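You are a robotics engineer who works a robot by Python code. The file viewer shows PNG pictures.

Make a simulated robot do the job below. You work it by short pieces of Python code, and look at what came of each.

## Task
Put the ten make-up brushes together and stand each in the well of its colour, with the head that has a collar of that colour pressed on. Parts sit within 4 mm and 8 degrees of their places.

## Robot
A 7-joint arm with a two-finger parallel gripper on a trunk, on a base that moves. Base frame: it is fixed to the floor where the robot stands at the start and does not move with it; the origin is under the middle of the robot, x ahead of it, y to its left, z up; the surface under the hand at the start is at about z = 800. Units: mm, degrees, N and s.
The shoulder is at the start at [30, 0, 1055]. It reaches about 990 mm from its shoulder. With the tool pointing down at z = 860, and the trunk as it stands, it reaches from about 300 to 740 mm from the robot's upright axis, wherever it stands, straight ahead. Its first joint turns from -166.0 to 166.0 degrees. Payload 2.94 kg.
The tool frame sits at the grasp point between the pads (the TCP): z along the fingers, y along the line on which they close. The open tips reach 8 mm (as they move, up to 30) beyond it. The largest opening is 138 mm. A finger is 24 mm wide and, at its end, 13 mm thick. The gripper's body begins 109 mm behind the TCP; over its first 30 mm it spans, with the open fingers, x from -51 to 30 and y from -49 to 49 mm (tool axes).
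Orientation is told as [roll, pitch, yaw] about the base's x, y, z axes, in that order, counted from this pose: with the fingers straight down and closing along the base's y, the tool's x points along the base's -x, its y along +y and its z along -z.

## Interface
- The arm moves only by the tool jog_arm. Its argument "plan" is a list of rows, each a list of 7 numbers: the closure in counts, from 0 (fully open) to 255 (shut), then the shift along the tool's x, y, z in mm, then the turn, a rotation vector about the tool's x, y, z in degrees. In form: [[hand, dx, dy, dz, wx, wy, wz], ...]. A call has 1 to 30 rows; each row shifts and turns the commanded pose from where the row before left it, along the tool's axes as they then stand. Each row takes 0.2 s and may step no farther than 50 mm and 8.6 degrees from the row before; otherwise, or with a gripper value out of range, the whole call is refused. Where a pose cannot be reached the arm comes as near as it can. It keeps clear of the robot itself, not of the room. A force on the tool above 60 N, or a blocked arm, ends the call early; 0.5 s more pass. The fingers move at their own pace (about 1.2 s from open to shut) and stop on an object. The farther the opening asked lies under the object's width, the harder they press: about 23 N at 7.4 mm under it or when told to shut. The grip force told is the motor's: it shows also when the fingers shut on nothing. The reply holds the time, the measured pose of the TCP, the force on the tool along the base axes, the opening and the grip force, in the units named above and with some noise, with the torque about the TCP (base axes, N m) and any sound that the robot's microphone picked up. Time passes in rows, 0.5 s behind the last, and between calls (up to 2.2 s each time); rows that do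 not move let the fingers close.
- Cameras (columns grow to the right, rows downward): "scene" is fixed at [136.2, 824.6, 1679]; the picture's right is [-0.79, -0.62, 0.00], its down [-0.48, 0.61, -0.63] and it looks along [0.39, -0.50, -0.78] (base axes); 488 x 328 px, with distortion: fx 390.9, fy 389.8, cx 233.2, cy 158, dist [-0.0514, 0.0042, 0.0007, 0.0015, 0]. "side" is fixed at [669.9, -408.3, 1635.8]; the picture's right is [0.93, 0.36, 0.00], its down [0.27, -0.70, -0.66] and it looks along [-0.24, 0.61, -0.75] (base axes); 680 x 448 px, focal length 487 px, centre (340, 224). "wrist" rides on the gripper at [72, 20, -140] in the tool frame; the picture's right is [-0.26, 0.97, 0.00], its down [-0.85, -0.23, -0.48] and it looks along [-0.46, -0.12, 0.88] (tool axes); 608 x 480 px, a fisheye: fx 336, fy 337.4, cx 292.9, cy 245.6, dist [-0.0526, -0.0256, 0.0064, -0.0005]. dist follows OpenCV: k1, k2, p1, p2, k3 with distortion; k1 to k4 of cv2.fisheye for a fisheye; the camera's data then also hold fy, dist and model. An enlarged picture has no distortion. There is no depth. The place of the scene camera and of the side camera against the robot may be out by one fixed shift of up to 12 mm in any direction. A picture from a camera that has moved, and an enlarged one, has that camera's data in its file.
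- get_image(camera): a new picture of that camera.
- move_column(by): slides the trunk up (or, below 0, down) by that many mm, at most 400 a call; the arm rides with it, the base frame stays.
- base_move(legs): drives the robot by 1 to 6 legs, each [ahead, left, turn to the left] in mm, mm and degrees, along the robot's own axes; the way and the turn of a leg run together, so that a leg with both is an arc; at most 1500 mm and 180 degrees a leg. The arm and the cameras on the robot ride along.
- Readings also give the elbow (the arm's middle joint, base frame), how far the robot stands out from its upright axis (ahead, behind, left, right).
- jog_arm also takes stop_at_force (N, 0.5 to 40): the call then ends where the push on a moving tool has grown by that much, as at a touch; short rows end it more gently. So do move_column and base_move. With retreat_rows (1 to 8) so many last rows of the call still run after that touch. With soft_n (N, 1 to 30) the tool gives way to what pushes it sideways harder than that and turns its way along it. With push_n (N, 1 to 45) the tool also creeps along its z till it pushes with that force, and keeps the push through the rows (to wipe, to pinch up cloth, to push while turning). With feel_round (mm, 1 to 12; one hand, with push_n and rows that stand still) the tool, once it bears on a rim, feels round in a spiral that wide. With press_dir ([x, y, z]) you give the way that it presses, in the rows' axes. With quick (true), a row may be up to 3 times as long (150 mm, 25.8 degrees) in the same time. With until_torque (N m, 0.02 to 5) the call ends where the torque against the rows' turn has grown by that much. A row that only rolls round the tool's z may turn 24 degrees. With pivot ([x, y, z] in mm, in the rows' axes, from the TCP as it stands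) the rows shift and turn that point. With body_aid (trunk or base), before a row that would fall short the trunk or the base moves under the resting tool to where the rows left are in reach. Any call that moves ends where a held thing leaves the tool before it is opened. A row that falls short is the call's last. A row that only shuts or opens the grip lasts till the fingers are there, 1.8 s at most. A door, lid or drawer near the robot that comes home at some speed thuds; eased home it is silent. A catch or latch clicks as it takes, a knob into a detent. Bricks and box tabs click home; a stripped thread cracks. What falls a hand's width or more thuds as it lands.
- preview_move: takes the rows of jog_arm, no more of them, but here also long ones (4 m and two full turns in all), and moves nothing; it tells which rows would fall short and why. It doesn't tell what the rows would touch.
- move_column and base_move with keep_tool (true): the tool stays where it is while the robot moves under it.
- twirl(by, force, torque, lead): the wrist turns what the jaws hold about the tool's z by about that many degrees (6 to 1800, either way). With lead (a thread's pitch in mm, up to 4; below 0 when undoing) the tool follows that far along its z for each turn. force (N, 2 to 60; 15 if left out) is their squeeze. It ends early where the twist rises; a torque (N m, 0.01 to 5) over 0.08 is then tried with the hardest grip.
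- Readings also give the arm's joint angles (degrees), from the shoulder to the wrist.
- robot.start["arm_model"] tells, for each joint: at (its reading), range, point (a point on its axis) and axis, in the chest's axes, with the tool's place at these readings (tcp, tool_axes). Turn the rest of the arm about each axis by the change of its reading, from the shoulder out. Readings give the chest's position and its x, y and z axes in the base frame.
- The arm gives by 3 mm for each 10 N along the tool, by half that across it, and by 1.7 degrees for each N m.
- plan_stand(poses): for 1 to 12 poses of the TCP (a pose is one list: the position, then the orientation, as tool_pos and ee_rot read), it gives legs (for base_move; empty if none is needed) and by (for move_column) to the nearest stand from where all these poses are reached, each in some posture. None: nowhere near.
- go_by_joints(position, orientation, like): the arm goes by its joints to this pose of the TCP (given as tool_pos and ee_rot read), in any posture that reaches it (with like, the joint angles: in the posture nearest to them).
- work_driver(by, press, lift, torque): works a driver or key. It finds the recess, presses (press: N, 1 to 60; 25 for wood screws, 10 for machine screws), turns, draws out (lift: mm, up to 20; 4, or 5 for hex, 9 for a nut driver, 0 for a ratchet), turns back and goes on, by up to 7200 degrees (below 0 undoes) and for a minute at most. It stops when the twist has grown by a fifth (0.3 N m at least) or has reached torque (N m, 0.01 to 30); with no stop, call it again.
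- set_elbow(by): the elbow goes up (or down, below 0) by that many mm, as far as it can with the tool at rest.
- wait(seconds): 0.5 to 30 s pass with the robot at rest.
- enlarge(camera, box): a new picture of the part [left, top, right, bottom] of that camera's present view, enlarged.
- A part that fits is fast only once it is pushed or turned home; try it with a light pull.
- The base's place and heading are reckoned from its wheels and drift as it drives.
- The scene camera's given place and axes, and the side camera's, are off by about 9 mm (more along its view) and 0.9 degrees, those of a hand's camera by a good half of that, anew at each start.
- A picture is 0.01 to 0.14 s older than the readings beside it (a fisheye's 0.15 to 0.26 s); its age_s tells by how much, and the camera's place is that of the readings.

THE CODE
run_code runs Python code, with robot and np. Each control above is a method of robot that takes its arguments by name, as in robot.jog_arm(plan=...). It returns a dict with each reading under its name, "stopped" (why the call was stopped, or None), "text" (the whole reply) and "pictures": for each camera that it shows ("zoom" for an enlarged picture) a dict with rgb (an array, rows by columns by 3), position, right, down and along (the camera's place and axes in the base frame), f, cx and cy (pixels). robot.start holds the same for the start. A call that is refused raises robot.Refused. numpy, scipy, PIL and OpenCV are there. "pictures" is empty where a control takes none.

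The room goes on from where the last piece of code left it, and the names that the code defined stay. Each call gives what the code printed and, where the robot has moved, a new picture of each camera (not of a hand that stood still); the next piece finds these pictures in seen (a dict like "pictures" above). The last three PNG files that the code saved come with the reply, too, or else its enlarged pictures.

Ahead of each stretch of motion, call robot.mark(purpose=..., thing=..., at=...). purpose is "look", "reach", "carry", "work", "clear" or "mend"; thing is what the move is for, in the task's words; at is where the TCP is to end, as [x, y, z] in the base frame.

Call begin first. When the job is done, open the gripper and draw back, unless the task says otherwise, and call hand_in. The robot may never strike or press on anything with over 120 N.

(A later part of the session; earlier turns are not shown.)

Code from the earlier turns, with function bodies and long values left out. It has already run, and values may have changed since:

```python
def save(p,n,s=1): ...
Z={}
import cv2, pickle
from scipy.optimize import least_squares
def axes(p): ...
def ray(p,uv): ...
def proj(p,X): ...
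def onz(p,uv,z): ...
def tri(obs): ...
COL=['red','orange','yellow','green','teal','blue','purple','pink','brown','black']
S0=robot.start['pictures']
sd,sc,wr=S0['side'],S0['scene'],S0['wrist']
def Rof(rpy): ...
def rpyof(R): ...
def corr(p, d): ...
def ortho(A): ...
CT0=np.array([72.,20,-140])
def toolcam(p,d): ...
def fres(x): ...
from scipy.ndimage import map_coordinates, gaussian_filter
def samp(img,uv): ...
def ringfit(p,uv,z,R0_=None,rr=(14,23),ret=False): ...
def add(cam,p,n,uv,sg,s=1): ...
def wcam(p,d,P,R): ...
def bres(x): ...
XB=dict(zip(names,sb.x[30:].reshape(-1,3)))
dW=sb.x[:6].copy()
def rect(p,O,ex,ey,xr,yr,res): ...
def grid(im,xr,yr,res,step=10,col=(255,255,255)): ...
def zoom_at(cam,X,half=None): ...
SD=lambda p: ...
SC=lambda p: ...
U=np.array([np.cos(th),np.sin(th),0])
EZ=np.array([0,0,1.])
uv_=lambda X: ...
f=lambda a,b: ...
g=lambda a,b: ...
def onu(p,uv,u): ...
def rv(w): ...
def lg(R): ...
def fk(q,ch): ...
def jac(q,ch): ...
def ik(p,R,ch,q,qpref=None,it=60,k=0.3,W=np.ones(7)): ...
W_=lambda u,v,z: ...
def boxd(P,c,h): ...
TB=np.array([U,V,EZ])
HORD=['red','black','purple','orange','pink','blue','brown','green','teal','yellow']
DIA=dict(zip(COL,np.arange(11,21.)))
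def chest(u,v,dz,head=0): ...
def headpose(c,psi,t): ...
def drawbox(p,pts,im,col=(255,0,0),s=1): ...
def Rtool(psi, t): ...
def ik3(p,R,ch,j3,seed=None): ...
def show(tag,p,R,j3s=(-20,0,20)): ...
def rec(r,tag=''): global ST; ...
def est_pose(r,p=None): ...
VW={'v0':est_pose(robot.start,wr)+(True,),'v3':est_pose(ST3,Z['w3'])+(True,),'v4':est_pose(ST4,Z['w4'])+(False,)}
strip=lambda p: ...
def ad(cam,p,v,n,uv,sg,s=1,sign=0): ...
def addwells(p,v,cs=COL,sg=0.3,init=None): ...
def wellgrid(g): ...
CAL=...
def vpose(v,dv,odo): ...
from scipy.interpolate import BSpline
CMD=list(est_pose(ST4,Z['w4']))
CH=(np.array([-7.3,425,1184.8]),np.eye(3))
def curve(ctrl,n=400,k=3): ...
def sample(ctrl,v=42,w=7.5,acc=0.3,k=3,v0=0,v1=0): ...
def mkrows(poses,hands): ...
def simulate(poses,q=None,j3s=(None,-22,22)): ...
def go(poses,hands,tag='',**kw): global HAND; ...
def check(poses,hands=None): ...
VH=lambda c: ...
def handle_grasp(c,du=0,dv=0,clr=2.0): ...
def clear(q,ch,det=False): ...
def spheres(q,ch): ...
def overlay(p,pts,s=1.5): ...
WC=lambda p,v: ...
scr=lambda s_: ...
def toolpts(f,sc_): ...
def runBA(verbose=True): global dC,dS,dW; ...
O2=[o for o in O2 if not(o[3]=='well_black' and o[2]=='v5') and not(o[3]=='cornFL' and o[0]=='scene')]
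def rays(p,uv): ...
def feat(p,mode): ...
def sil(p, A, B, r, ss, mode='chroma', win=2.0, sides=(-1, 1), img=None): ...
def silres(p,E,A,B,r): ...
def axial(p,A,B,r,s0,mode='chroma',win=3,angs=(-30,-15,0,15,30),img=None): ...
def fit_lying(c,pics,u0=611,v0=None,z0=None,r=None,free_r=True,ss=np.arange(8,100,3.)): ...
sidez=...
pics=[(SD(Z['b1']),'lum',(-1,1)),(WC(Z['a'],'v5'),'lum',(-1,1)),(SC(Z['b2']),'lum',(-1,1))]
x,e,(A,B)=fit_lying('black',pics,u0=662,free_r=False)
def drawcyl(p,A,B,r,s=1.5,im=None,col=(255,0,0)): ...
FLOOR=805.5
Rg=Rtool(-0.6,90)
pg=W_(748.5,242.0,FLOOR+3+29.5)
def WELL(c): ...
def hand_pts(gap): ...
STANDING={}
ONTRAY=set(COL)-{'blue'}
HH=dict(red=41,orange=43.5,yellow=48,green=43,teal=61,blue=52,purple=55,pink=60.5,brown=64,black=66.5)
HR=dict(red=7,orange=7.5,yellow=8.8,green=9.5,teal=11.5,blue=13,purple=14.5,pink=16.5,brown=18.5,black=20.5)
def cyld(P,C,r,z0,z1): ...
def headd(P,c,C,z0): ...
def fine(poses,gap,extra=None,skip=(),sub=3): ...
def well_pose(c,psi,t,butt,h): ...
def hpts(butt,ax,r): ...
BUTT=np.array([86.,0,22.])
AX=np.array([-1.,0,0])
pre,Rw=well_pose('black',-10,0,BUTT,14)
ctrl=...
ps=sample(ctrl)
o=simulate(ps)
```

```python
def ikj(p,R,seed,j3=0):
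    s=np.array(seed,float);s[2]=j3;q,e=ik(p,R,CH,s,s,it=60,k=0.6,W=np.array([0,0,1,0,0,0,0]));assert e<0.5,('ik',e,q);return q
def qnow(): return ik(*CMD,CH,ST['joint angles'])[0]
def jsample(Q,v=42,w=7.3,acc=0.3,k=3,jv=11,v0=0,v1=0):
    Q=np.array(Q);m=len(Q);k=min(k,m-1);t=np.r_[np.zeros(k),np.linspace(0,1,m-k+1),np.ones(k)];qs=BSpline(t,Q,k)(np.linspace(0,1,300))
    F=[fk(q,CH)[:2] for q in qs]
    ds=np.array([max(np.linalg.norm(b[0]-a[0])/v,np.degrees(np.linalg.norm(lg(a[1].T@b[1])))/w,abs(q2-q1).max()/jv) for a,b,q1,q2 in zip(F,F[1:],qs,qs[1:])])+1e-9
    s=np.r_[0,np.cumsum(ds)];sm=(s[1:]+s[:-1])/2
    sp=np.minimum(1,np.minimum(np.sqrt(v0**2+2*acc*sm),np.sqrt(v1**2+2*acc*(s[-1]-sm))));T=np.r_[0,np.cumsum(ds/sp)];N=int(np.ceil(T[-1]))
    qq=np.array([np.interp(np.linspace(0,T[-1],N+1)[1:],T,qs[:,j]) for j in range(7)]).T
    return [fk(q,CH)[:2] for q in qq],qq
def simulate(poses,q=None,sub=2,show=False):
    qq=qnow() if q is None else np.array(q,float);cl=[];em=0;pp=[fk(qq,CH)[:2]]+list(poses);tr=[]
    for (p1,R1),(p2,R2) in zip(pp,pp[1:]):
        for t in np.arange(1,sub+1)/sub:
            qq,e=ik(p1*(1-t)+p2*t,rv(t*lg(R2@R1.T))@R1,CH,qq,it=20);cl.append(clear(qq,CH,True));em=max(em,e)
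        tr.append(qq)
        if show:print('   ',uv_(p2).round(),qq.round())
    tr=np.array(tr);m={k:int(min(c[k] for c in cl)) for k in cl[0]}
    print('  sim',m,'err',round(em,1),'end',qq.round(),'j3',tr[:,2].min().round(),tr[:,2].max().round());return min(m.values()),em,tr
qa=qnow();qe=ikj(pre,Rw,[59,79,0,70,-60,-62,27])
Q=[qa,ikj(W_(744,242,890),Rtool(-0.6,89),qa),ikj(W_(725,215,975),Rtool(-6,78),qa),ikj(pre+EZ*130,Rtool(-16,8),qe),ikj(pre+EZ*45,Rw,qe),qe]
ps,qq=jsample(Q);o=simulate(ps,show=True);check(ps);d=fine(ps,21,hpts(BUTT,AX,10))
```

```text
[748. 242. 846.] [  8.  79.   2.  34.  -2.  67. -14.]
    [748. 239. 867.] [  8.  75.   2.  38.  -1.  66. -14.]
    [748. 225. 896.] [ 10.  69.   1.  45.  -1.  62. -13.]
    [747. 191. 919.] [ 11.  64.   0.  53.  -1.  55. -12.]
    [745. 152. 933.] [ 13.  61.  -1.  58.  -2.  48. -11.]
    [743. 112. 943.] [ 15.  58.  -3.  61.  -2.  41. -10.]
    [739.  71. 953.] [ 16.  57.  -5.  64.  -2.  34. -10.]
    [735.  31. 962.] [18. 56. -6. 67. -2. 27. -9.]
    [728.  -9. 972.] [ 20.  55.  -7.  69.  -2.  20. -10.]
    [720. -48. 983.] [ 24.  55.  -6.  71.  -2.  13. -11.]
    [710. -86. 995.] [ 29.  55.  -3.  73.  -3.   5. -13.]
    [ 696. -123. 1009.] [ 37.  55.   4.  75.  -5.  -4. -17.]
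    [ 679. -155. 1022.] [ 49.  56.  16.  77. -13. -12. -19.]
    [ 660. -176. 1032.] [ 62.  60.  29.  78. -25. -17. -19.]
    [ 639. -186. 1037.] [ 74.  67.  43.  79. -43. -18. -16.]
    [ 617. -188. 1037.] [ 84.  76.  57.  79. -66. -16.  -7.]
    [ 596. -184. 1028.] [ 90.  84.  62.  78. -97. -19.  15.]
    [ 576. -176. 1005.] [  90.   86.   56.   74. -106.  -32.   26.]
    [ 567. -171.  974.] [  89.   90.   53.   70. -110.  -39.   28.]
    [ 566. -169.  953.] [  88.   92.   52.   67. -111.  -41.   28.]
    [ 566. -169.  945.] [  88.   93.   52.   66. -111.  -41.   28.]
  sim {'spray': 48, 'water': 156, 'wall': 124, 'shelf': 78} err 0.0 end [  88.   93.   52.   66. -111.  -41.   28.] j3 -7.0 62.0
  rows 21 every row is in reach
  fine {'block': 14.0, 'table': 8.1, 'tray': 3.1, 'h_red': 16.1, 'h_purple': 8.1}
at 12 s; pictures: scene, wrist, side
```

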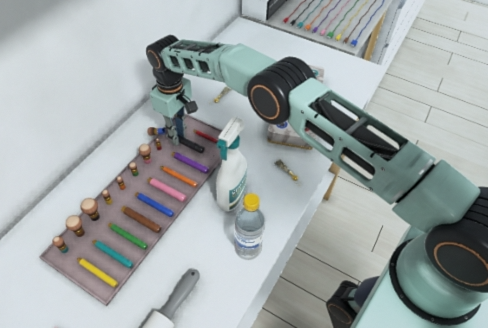

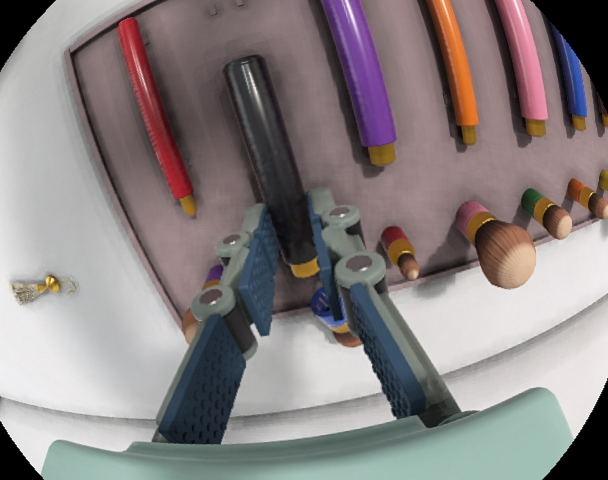

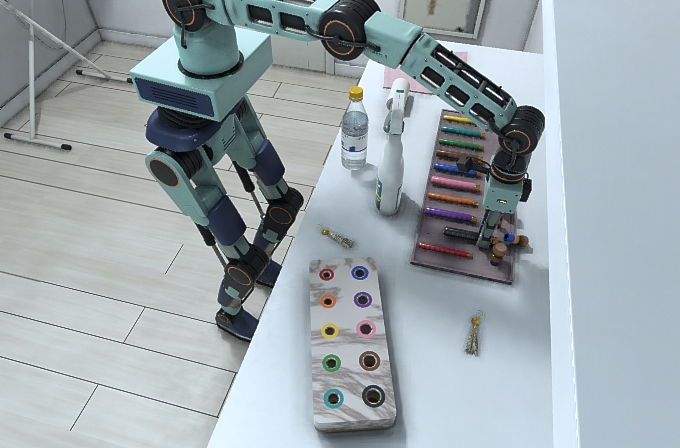

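```python
def azim(p):
    d=uv_(p-CH[0]);return np.degrees(np.arctan2(d[1],d[0]))
def inplane(p,t,dpsi=0): return ikj(p,Rtool(azim(p)+dpsi,t),[-azim(p)-7,55,0,80,0,t-30,0])
Wb=WELL('black')
Q=[qa,ikj(W_(742,242,895),Rtool(-0.6,89),qa),inplane(W_(715,190,985),70,8),inplane(W_(650,-40,1030),15),inplane(Wb+EZ*190-U*15,-5,12),ikj(pre+EZ*40,Rw,qe),qe]
ps,qq=jsample(Q);o=simulate(ps,show=True);check(ps);d=fine(ps,21,hpts(BUTT,AX,10))
```

```text
[748. 242. 847.] [  8.  78.   2.  34.  -2.  67. -14.]
    [748. 239. 867.] [  9.  75.   2.  39.  -1.  65. -14.]
    [748. 229. 896.] [ 10.  68.   2.  47.  -1.  60. -13.]
    [747. 209. 921.] [ 12.  61.   2.  58.   0.  51. -13.]
    [744. 184. 937.] [ 14.  56.   1.  66.   1.  41. -12.]
    [741. 156. 947.] [ 15.  53.   1.  73.   2.  31. -11.]
    [737. 128. 954.] [ 17.  50.   0.  79.   3.  21. -10.]
    [731.  98. 960.] [ 19.  49.  -0.  84.   3.  12. -10.]
    [724.  67. 967.] [ 21.  48.  -0.  88.   4.   2. -10.]
    [715.  37. 975.] [ 24.  48.   1.  92.   4.  -8. -10.]
    [704.   8. 985.] [ 28.  48.   3.  95.   3. -18.  -9.]
    [690. -20. 996.] [ 32.  49.   4.  98.   1. -28.  -8.]
    [ 673.  -48. 1008.] [ 36.  50.   5.  99.  -2. -38.  -6.]
    [ 654.  -77. 1020.] [ 40.  52.   6. 100.  -6. -47.  -3.]
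    [ 632. -109. 1031.] [ 44.  55.   6.  99. -12. -56.   0.]
    [ 611. -141. 1036.] [ 49.  60.   5.  95. -21. -63.   5.]
    [ 598. -162. 1032.] [ 53.  64.   4.  88. -32. -67.  11.]
    [ 590. -169. 1021.] [ 56.  68.   2.  82. -42. -70.  18.]
    [ 580. -171. 1001.] [ 57.  72.  -0.  76. -52. -72.  25.]
    [ 570. -170.  973.] [ 58.  76.  -2.  70. -58. -73.  30.]
    [ 566. -169.  953.] [ 59.  79.  -3.  67. -60. -74.  31.]
    [ 566. -169.  945.] [ 59.  80.  -3.  66. -60. -74.  31.]
  sim {'spray': 48, 'water': 156, 'wall': 125, 'shelf': 77} err 0.0 end [ 59.  80.  -3.  66. -60. -74.  31.] j3 -3.0 6.0
  rows 22 every row is in reach
  fine {'block': 14.0, 'table': 8.2, 'tray': 3.2, 'h_red': 16.2, 'h_purple': 8.5}
at 12 s; pictures: scene, wrist, side
```

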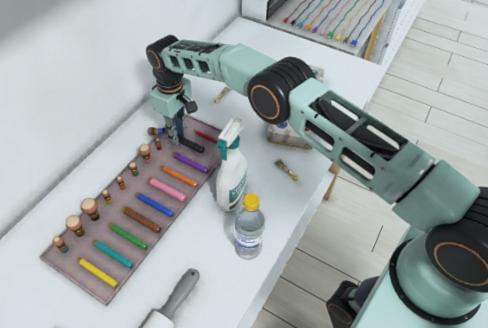

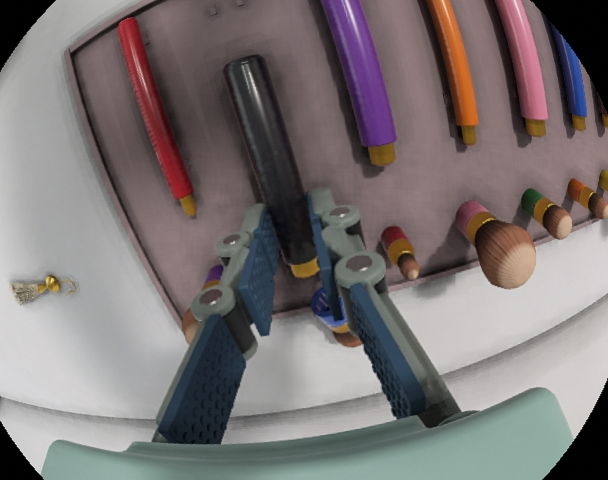

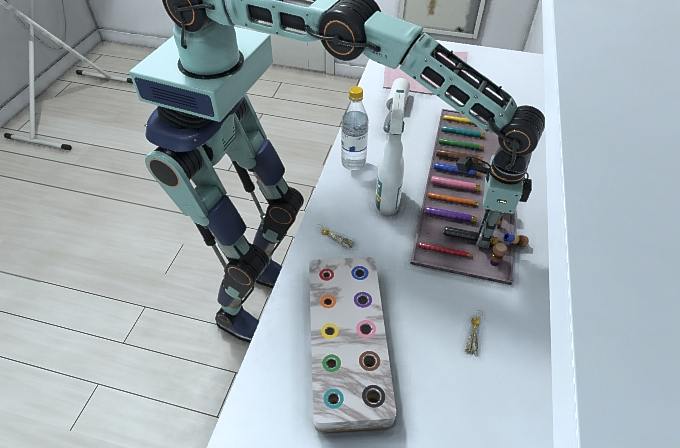

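```python
Q=[qa,ikj(W_(736,242,900),Rtool(-0.6,89),qa),inplane(W_(705,190,980),70,8),inplane(W_(650,-40,1010),15),inplane(Wb+EZ*165-U*15,-3,14),ikj(pre+EZ*35,Rw,qe),qe]
ps,qq=jsample(Q);o=simulate(ps);d=fine(ps,21,hpts(BUTT,AX,10))
if o[0]>30 and o[1]<0.5 and abs(o[2][:,2]).max()<20:
    r=go(ps,255,'carry black')
    Z['a']=robot.enlarge(camera='wrist',box=[150,10,400,260])['pictures']['zoom'];save(Z['a'],'a.png',1.5)
    Z['b']=zoom_at('side',Wb+EZ*40);save(Z['b'],'b.png',2)
```

```text
sim {'spray': 48, 'water': 157, 'wall': 125, 'shelf': 79} err 0.0 end [ 59.  80.  -3.  66. -60. -74.  31.] j3 -3.0 6.0
  fine {'block': 14.0, 'table': 8.2, 'tray': 3.2, 'h_red': 16.3, 'h_purple': 8.8}
carry black | t 17.0 stop None uvz [ 564.94 -169.96  945.7 ] rot [172.3, -89.9, -175.5] F [-0.6, 0.4, -0.2] gap 20.8 grip 22.9 q [58.4, 79.4, -3.6, 66.8, -59.1, -74.4, 30.6]
   meas-cmd uvz [-0.64 -0.93  0.32] rot [-0.   -0.1  -0.29] chest [-6.5, 423.6, 1184.5]
at 17 s; pictures: scene, wrist, side, a.png, b.png
```

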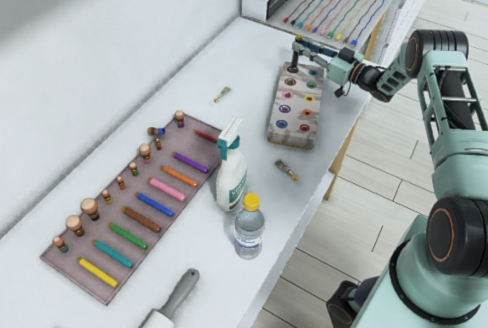

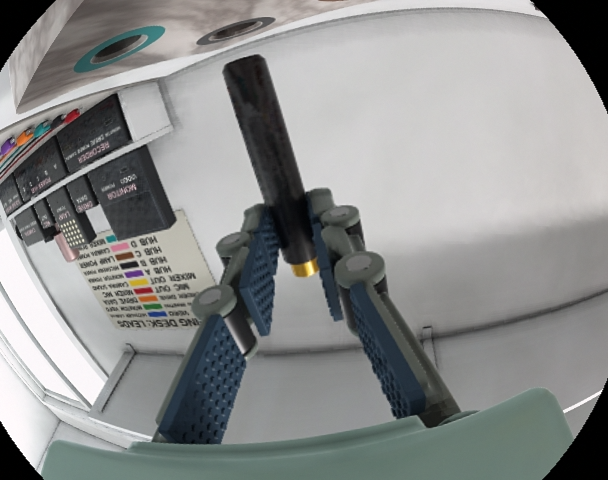

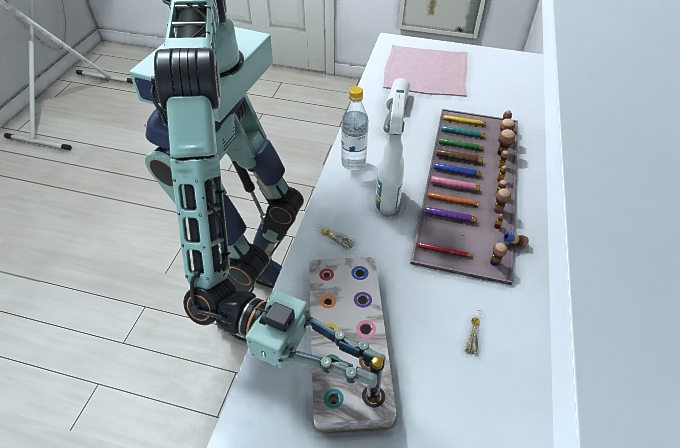

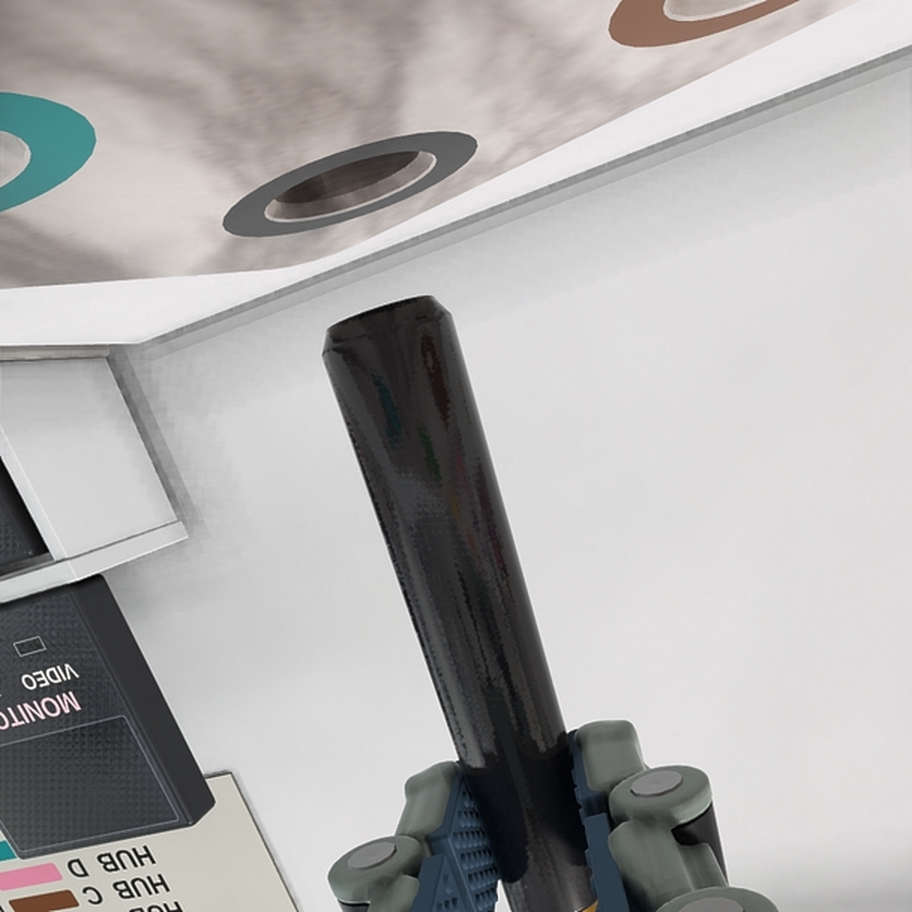

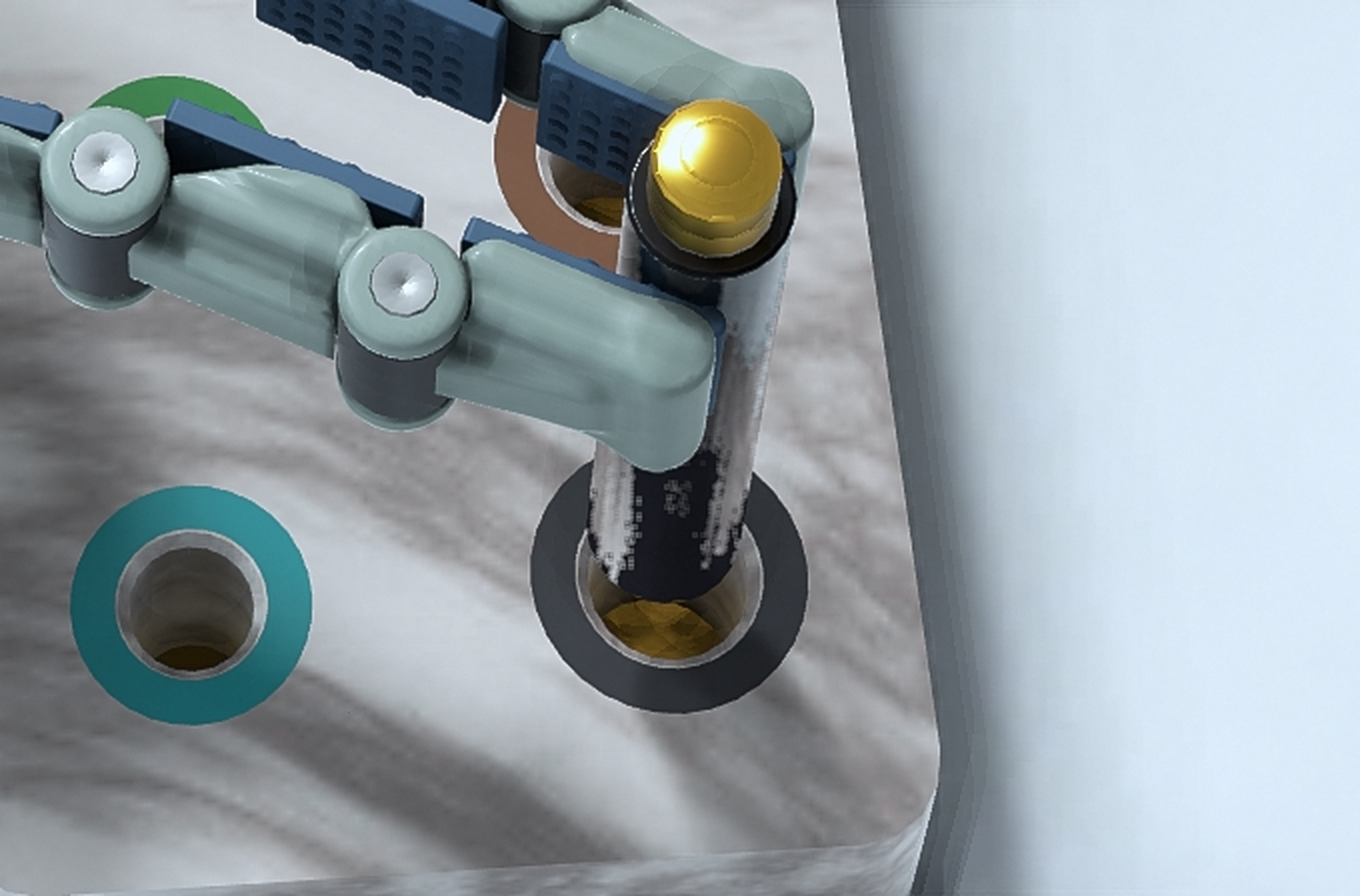

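```python
def wzoom(Xw,P,R,half=70):
    c=wcam(wr,dW,P,R);u,v=proj(c,Xw)[0];u=np.clip(u,half,608-half);v=np.clip(v,half,480-half)
    return robot.enlarge(camera='wrist',box=[int(u-half),int(v-half),int(u+half),int(v+half)])['pictures']['zoom']
def blob(p,uv,rad):
    g=p['rgb'].astype(float).mean(2);H,W=g.shape
    if not(rad*2<uv[0]<W-rad*2 and rad*2<uv[1]<H-rad*2):return None
    yy,xx=np.mgrid[:H,:W];c=np.array(uv,float)
    for R_ in(rad*2.6,rad*1.8,rad*1.5):
        x0,x1,y0,y1=[int(max(0,a)) for a in(c[0]-R_-2,c[0]+R_+3,c[1]-R_-2,c[1]+R_+3)]
        G=g[y0:y1,x0:x1];X=xx[y0:y1,x0:x1];Y=yy[y0:y1,x0:x1];m=np.hypot(X-c[0],Y-c[1])<R_
        bg=np.percentile(G[m],75);w=np.clip((bg*0.85-G)/(bg*0.25),0,1)*m
        if w.sum()<3:return None
        c=np.array([(w*X).sum(),(w*Y).sum()])/w.sum()
    if w.sum()>np.pi*rad*rad*1.25:return None
    return c
def screws(v,cam,s_):
    P,R=VW[v][:2];tp=toolpts(CAL['f'],CAL['scr']);ns=('sa','sb','sc','sd');X=[P+R@(np.array(tp[n])*[1,s_,1]) for n in ns]
    F=SD if cam=='side' else SC;pos=F(S0[cam])['position'];w=pos-np.mean(X,0);D=np.linalg.norm(w)
    if w@R[:,1]*s_/D<0.25:return [],None
    p=zoom_at(cam,np.mean(X,0));out=[]
    for n,uv in zip(ns,proj(F(p),X)):
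        c=blob(p,uv,2.6*p['f']/D)
        if c is not None:out.append((cam,strip(p),v,n,s_,c,0.6));print(cam,n,(c-uv).round(1),end='; ')
    print();return out,p
ST6=ST;VW['v6']=est_pose(ST,Z['a'])+(False,)
o1,p1=screws('v6','side',-1);o2,p2=screws('v6','scene',1);O2+=o1+o2
Z['a6']=Z['a'];Z['b6']=Z['b'];Z['c6']=zoom_at('scene',Wb+EZ*50)
Z['a6t']=robot.enlarge(camera='wrist',box=[60,0,290,110])['pictures']['zoom']
save(overlay(WC(Z['a6t'],'v6'),[WELL(c) for c in COL]),'a.png');save(p1,'b.png',1.5);save(Z['c6'],'c.png',2.5)
```

```text
side sa [-6.1  9.3]; side sb [-3.9 -0.1]; side sc [-3.9  0.3]; side sd [-24.3   3.3]; 
scene sa [ 2.5 -0.4]; scene sb [ 2.6 -0.3]; scene sc [ 2.7 -0.6]; scene sd [ 2.5 -0.5];
at 17 s; pictures: a.png, b.png, c.png
```

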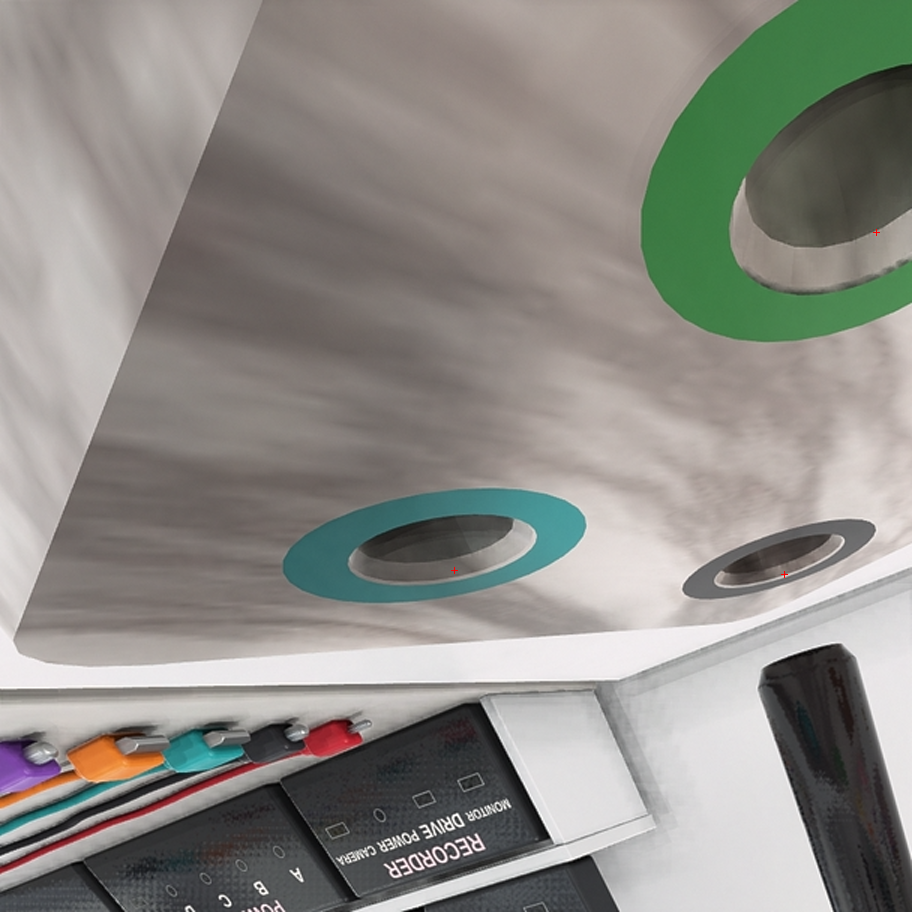

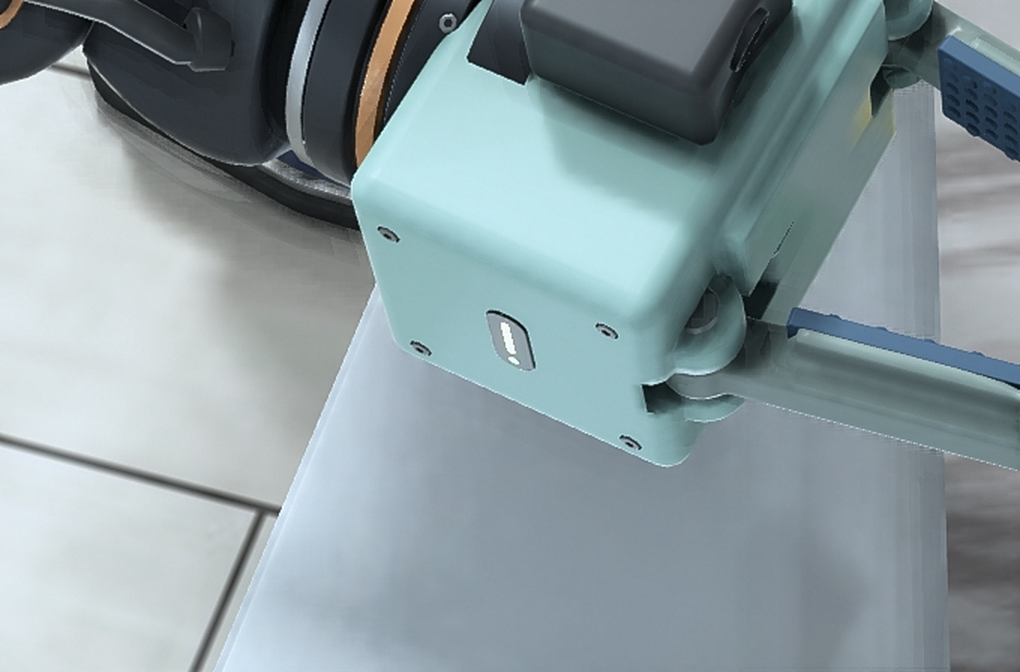

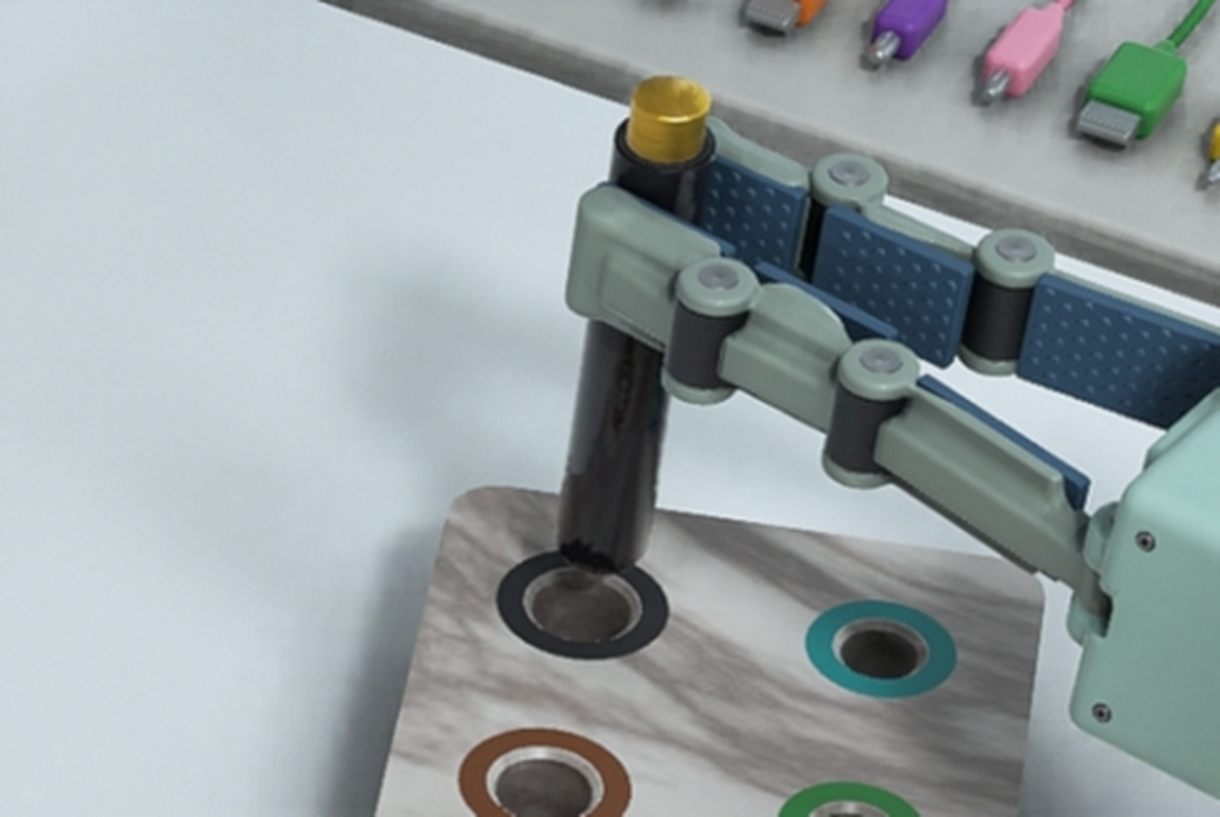

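```python
O2=[o for o in O2 if not(o[2]=='v6' and o[0]=='side')]
for n,uv in dict(sa=(630,441.5),sb=(606.5,330.5),sc=(420.5,348.5),sd=(388,234.5)).items(): ad('side',p1,'v6',n,uv,.5,1.5,-1)
def ringfit2(p,uv,z,R):
    # ring seen at a grazing angle: first find the plane height that gives the known radius
    for it in range(2):
        uv,R2,e=ringfit(p,uv,z,R0_=R); z=p['position'][2]+(z-p['position'][2])*R/R2
    return uv,z,e
for p,c,uv in[(Z['a6t'],'teal',(438,543)),(Z['a6'],'black',(351,185))]:
    uv,z,e=ringfit2(WC(p,'v6'),np.array(uv)/1.5,843,14.7+0.5*COL.index(c));print(c,uv,z,e);O2.append(('wrist',strip(p),'v6','well_'+c,0,uv,0.7))
runBA()
for n in ['well_black','well_blue','well_red','well_teal','ear1','cornNL','t_red']:print(n,uv_(XB[n]))
```

```text
teal [297.57 367.95] 843.3013417379498 0.043790567256628776
black [233.35 125.31] 843.2182313426572 0.08619763742160558
cost 52.957273663620086 423
f [ -2.66  -0.9    4.9    0.23   0.12  -0.34  69.94  11.55   7.08 -26.95 -33.18 -66.77  13.01  82.61 -30.09  83.53 -70.12  70.61] +- [0.22 0.14 0.68 0.05 0.05 0.04 0.3  0.15 0.65 0.78 0.74 0.71 0.14 0.21 0.63 0.23 0.64 0.3 ]
ds [-7.22 -4.34  1.9   0.08 -0.26  0.25] +- [1.21 1.16 1.23 0.05 0.07 0.06]
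dc [  4.36  -7.29 -20.8    0.93  -0.4    0.06] +- [1.17 1.27 1.34 0.05 0.06 0.07]
odo [-0.9   1.07 -0.14] +- [0.78 1.07 0.09]
scr [  21.04   47.61 -123.4  -165.5    29.99   -8.47   30.95  -48.82] +- [0.06 0.18 0.67 0.7  0.15 0.65 0.13 0.64]
g [439.35  97.98 844.38  -1.13  62.11  66.11] +- [0.57 0.49 0.66 0.   0.1  0.12]
v0 [-0.27 -0.2   0.35  0.02 -0.06 -0.01]
v3 [ 0.26  0.2  -0.34 -0.01  0.01  0.01]
v4 [ 0.18 -0.34  0.25 -0.11  0.01 -0.08]
v5 [ 0.16  0.54 -1.21  0.   -0.03  0.03]
v6 [-0.37 -0.08  0.4  -0.01 -0.1   0.17]
well_black [ 587.52 -173.    844.38]
well_blue [510.98  63.35 844.38]
well_red [448.09  42.98 844.38]
well_teal [ 524.62 -193.36  844.38]
ear1 [748.82  38.86 799.95]
cornNL [604.2  143.77 807.12]
t_red [777.99 293.32 844.34]
at 17 s; pictures: none, as the robot has not moved
```

```python
def fit_upright(c,pics,A,B,r=None,prior=3.0,wins=(3,1.5,1),tiltprior=None):
    r=DIA[c]/2 if r is None else r;x0=np.r_[A[:2],B[:2],r];x=x0.copy()
    AB=lambda y:(np.r_[y[:2],A[2]],np.r_[y[2:4],B[2]])
    imgs=[feat(p,m) for p,m,_,_ in pics]
    for win in wins:
        Es=[sil(p,*AB(x),x[4],ss,m,win,img=im) for (p,m,ss,_),im in zip(pics,imgs)]
        def f(y):
            o=[silres(p,E,*AB(y),y[4])*w for (p,_,_,w),E in zip(pics,Es) if len(E)]+[(y[:4]-x0[:4])/prior*0.15,[(y[4]-r)*1.0]]
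            return np.concatenate(o)
        s=least_squares(f,x,loss='cauchy',f_scale=0.15);x=s.x
    print('  fit r',x[4].round(2),'med res',[round(float(np.median(abs(silres(p,E,*AB(x),x[4])))),2) if len(E) else None for (p,_,_,_),E in zip(pics,Es)])
    return AB(x)
P6,R6=vpose('v6',CAL['dv']['v6'],CAL['odo'])
A=P6+R6@BUTT;B=A+R6@AX*105
pics=[(WC(Z['a6'],'v6'),'lum',np.arange(6,66,2.),1),(SD(Z['b6']),'lum',np.arange(6,60,2.),1),(SC(Z['c6']),'lum',np.arange(6,60,2.),.6)]
A,B=fit_upright('black',pics,A,B)
print('butt-well',uv_(A-WELL('black')),'tilt',np.degrees(uv_(B-A)[:2]/105),'in tool',R6.T@(A-P6),R6.T@(B-P6), 'pose-cmd',uv_(P6-CMD[0]))
print(axial(pics[0][0],A,B,8.5,0,'lum',5),axial(pics[1][0],A,B,10,105,'lum',3))
save(drawcyl(pics[0][0],A,B,10),'a.png');save(drawcyl(pics[1][0],A,B,10,2),'b.png')
```

```text
fit r 10.34 med res [0.03, 0.21, 0.52]
butt-well [-1.57 -0.92 15.16] tilt [ 0.43 -0.17] in tool [86.   -0.11 21.3 ] [-19.    -0.38  22.54] pose-cmd [-0.9  -0.9   0.08]
(np.float64(0.2620115237488246), np.float64(0.013376490278522906)) (np.float64(104.7986963591871), np.float64(0.8073494133697375))
at 17 s; pictures: a.png, b.png
```

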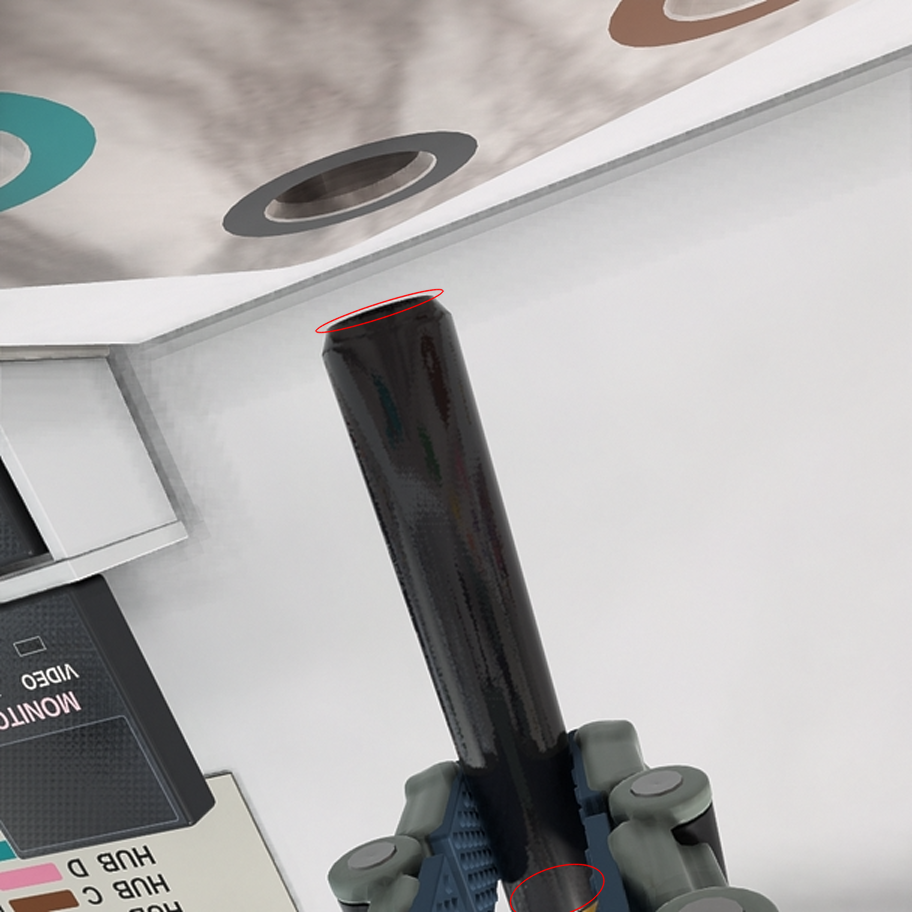

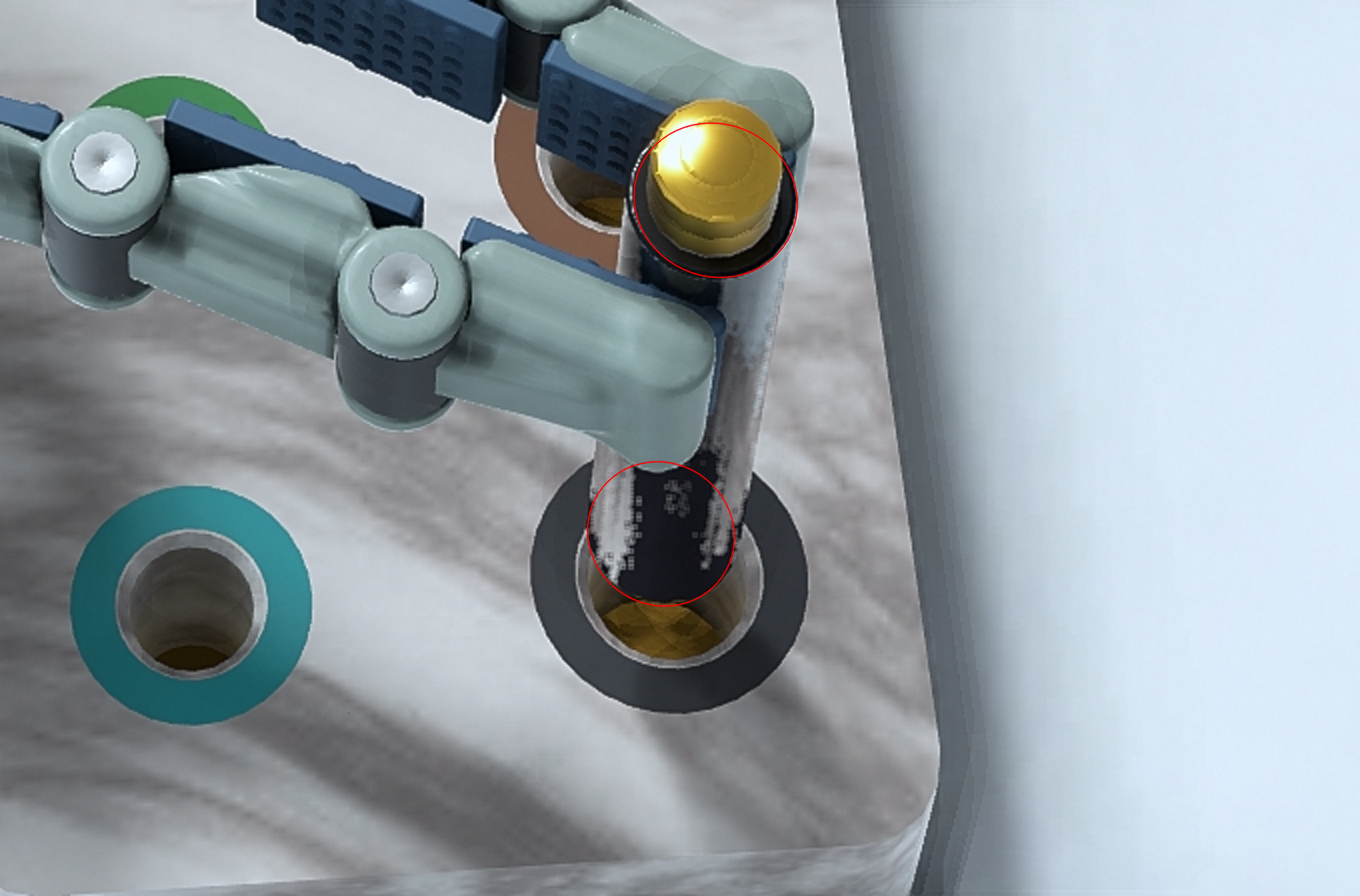

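```python
def descend(dxy,dz,dR=None,pivot=None,v=5):
    p0,R0_=CMD;R1=R0_ if dR is None else dR@R0_;p1=p0+dxy+(0 if dR is None else (dR-np.eye(3))@(p0-pivot))
    n=int(np.ceil(abs(dz)/v));return [(p0+(p1-p0)*min(1,(i+1)/2)-EZ*dz*(i+1)/n,R1 if i else rv(.5*lg(R1@R0_.T))@R0_) for i in range(n)]
ps=descend(W_(1.4,0.9,0),37.5);fine(ps,21)
r=go(ps,255,'insert black',stop_at_force=8)
Z['b']=zoom_at('side',Wb+EZ*30);save(Z['b'],'b.png',1.5)
```

```text
fine {'block': 22.7, 'table': 9.0}
insert black | t 19.0 stop None uvz [ 566.24 -168.4   907.9 ] rot [-173.6, -89.8, 170.5] F [0.4, -0.1, -0.4] gap 20.8 grip 22.8 q [58.5, 85.2, -3.5, 61.3, -58.8, -74.5, 30.1]
   meas-cmd uvz [-0.74 -0.28  0.02] rot [-0.06 -0.19 -0.19] chest [-6.6, 423.7, 1184.5]
at 19 s; pictures: scene, wrist, side, b.png
```

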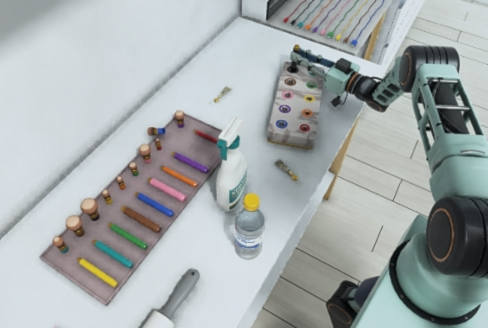

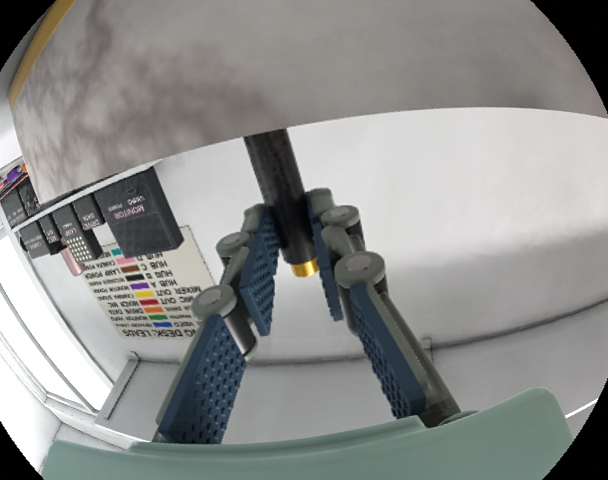

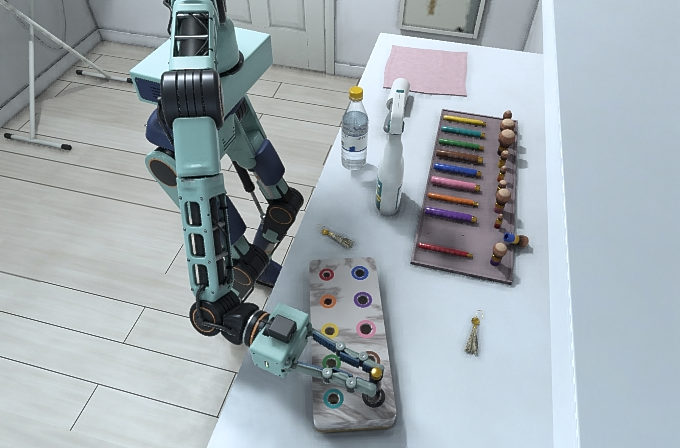

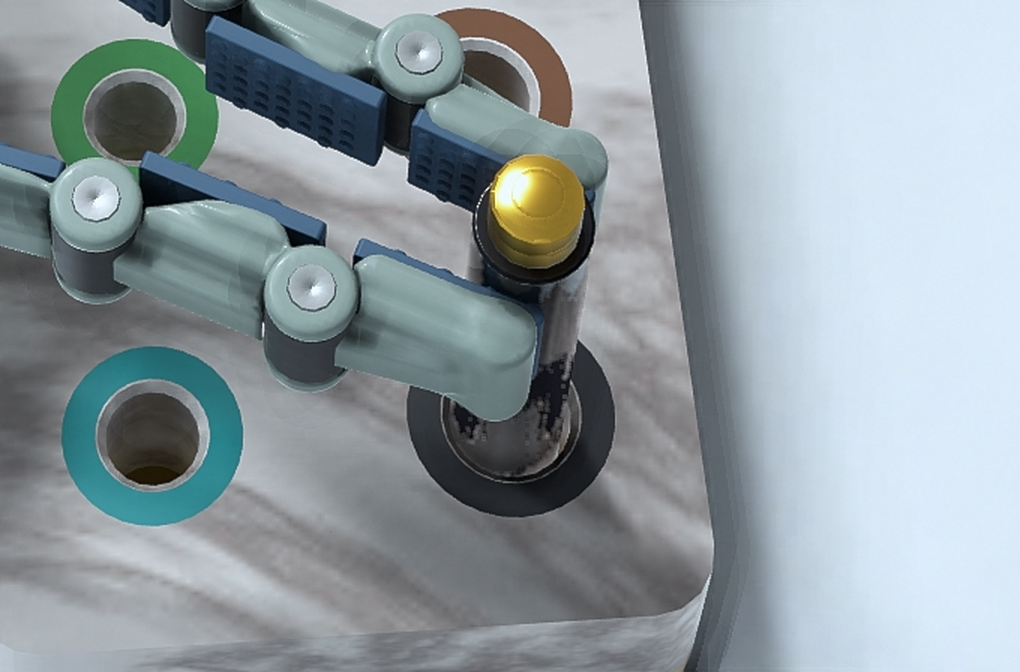

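```python
HV=dict(red=190.3,purple=294.0,orange=346.0,pink=397.3,blue=449.8,brown=501.6,green=553.4,teal=606.0,yellow=658.8)
HU={c:613+ (v-190)*0.003 for c,v in HV.items()}
TILT=dict(red=6,purple=11,orange=10,pink=12,blue=12,brown=12,green=11,teal=9,yellow=6)
FLOOR=804.8
def cnt(gap): return int(round(195+(32.2-gap)/0.56))
def handle_grasp(c,clr=2.0,ub=None,v=None,psi=-0.35):
    R=Rtool(psi,90+TILT[c]);a=np.radians(TILT[c]);ub=HU[c] if ub is None else ub
    h=FLOOR+0.7+DIA[c]/2+0.25-(FLOOR+clr+12*np.sin(a))     # axis above the tip's middle
    zc=29.4-h/np.cos(a)
    return W_(ub+85.5,HV[c] if v is None else v,FLOOR+0.7+DIA[c]/2+0.25)-zc*R[:,2],R,zc
def trayvias(v):
    # control postures between the corner of the tray and a slot at v (order: from the corner to the slot)
    if v<260: return []
    s=[0,65,0,60,0,55,0]
    if v<420: return [ikj(W_(708,v-45,950),Rtool(-3,88),s)]
    return [ikj(W_(712,330,965),Rtool(-4,80),s),ikj(W_(705,v-50,945),Rtool(0,90),s)]
def plan_to_handle(c,cfrom):
    pg,Rg,zc=handle_grasp(c);pre=pg+EZ*32;qa=qnow();p0,R0_=CMD;Wf=WELL(cfrom)
    h=R0_[:,2]*[1,1,0];h/=np.linalg.norm(h)
    qp=ikj(pre,Rg,[0,75,0,45,0,75,0])
    Q=[qa,ikj(p0+EZ*45-h*10,R0_,qa,qa[2]),inplane(Wf+EZ*150-U*15,0,16),inplane(W_((uv_(Wf)[0]+730)/2,(uv_(Wf)[1]+130)/2,1000),20),inplane(W_(705,185,975),68,6)]+trayvias(HV[c])+[ikj(pre+EZ*40,Rtool(-0.35,88+TILT[c]),qp),qp]
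    return jsample(Q)
def good(o,d,lim=28): return o[0]>lim and o[1]<0.5 and abs(o[2][:,2]).max()<25
ps,qq=plan_to_handle('brown','black');o=simulate(ps,show=True);check(ps);STANDING['black']='bare';d=fine(ps,32)
```

```text
[ 566. -168.  917.] [ 58.  84.  -4.  63. -59. -74.  30.]
    [ 565. -170.  937.] [ 58.  81.  -3.  67. -57. -74.  29.]
    [ 572. -173.  967.] [ 58.  75.  -1.  74. -52. -72.  24.]
    [ 585. -171.  988.] [ 55.  70.   2.  82. -42. -68.  17.]
    [ 602. -156.  998.] [ 52.  65.   4.  89. -31. -63.  10.]
    [ 624. -125. 1000.] [ 47.  60.   5.  95. -20. -57.   4.]
    [645. -90. 996.] [ 42.  56.   5.  98. -12. -49.   0.]
    [665. -54. 989.] [ 37.  52.   5.  99.  -6. -40.  -3.]
    [681. -21. 980.] [ 33.  50.   4.  99.  -2. -31.  -6.]
    [694.  12. 971.] [ 29.  49.   3.  97.   2. -21.  -7.]
    [704.  45. 965.] [ 25.  47.   1.  95.   4. -11.  -9.]
    [711.  80. 961.] [21. 47.  0. 93.  5. -1. -9.]
    [715. 117. 960.] [18. 46. -0. 90.  5.  8. -9.]
    [717. 156. 961.] [15. 46. -0. 87.  4. 18. -9.]
    [717. 197. 964.] [13. 46.  0. 85.  3. 26. -9.]
    [716. 238. 966.] [10. 46.  1. 82.  3. 34. -8.]
    [716. 280. 966.] [ 6. 47.  1. 80.  2. 39. -7.]
    [715. 321. 963.] [ 3. 48.  1. 77.  1. 44. -5.]
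    [715. 362. 958.] [-1. 50.  1. 74.  0. 49. -2.]
    [713. 402. 951.] [-5. 52.  1. 70. -0. 54.  0.]
    [712. 442. 940.] [-8. 56.  1. 63. -1. 61.  3.]
    [709. 478. 922.] [-11.  63.   1.  54.  -0.  69.   6.]
    [707. 496. 898.] [-13.  69.   2.  45.  -0.  75.   7.]
    [705. 501. 879.] [-13.  73.   2.  40.  -0.  78.   7.]
    [704. 502. 870.] [-13.  75.   2.  39.  -0.  78.   7.]
  sim {'spray': 34, 'water': 159, 'wall': 112, 'shelf': 53} err 0.0 end [-13.  75.   2.  39.  -0.  78.   7.] j3 -4.0 5.0
  rows 25 every row is in reach
  fine {'block': 22.8, 'table': 11.8, 'w_black': 3.6}
at 19 s; pictures: scene, wrist, side
```

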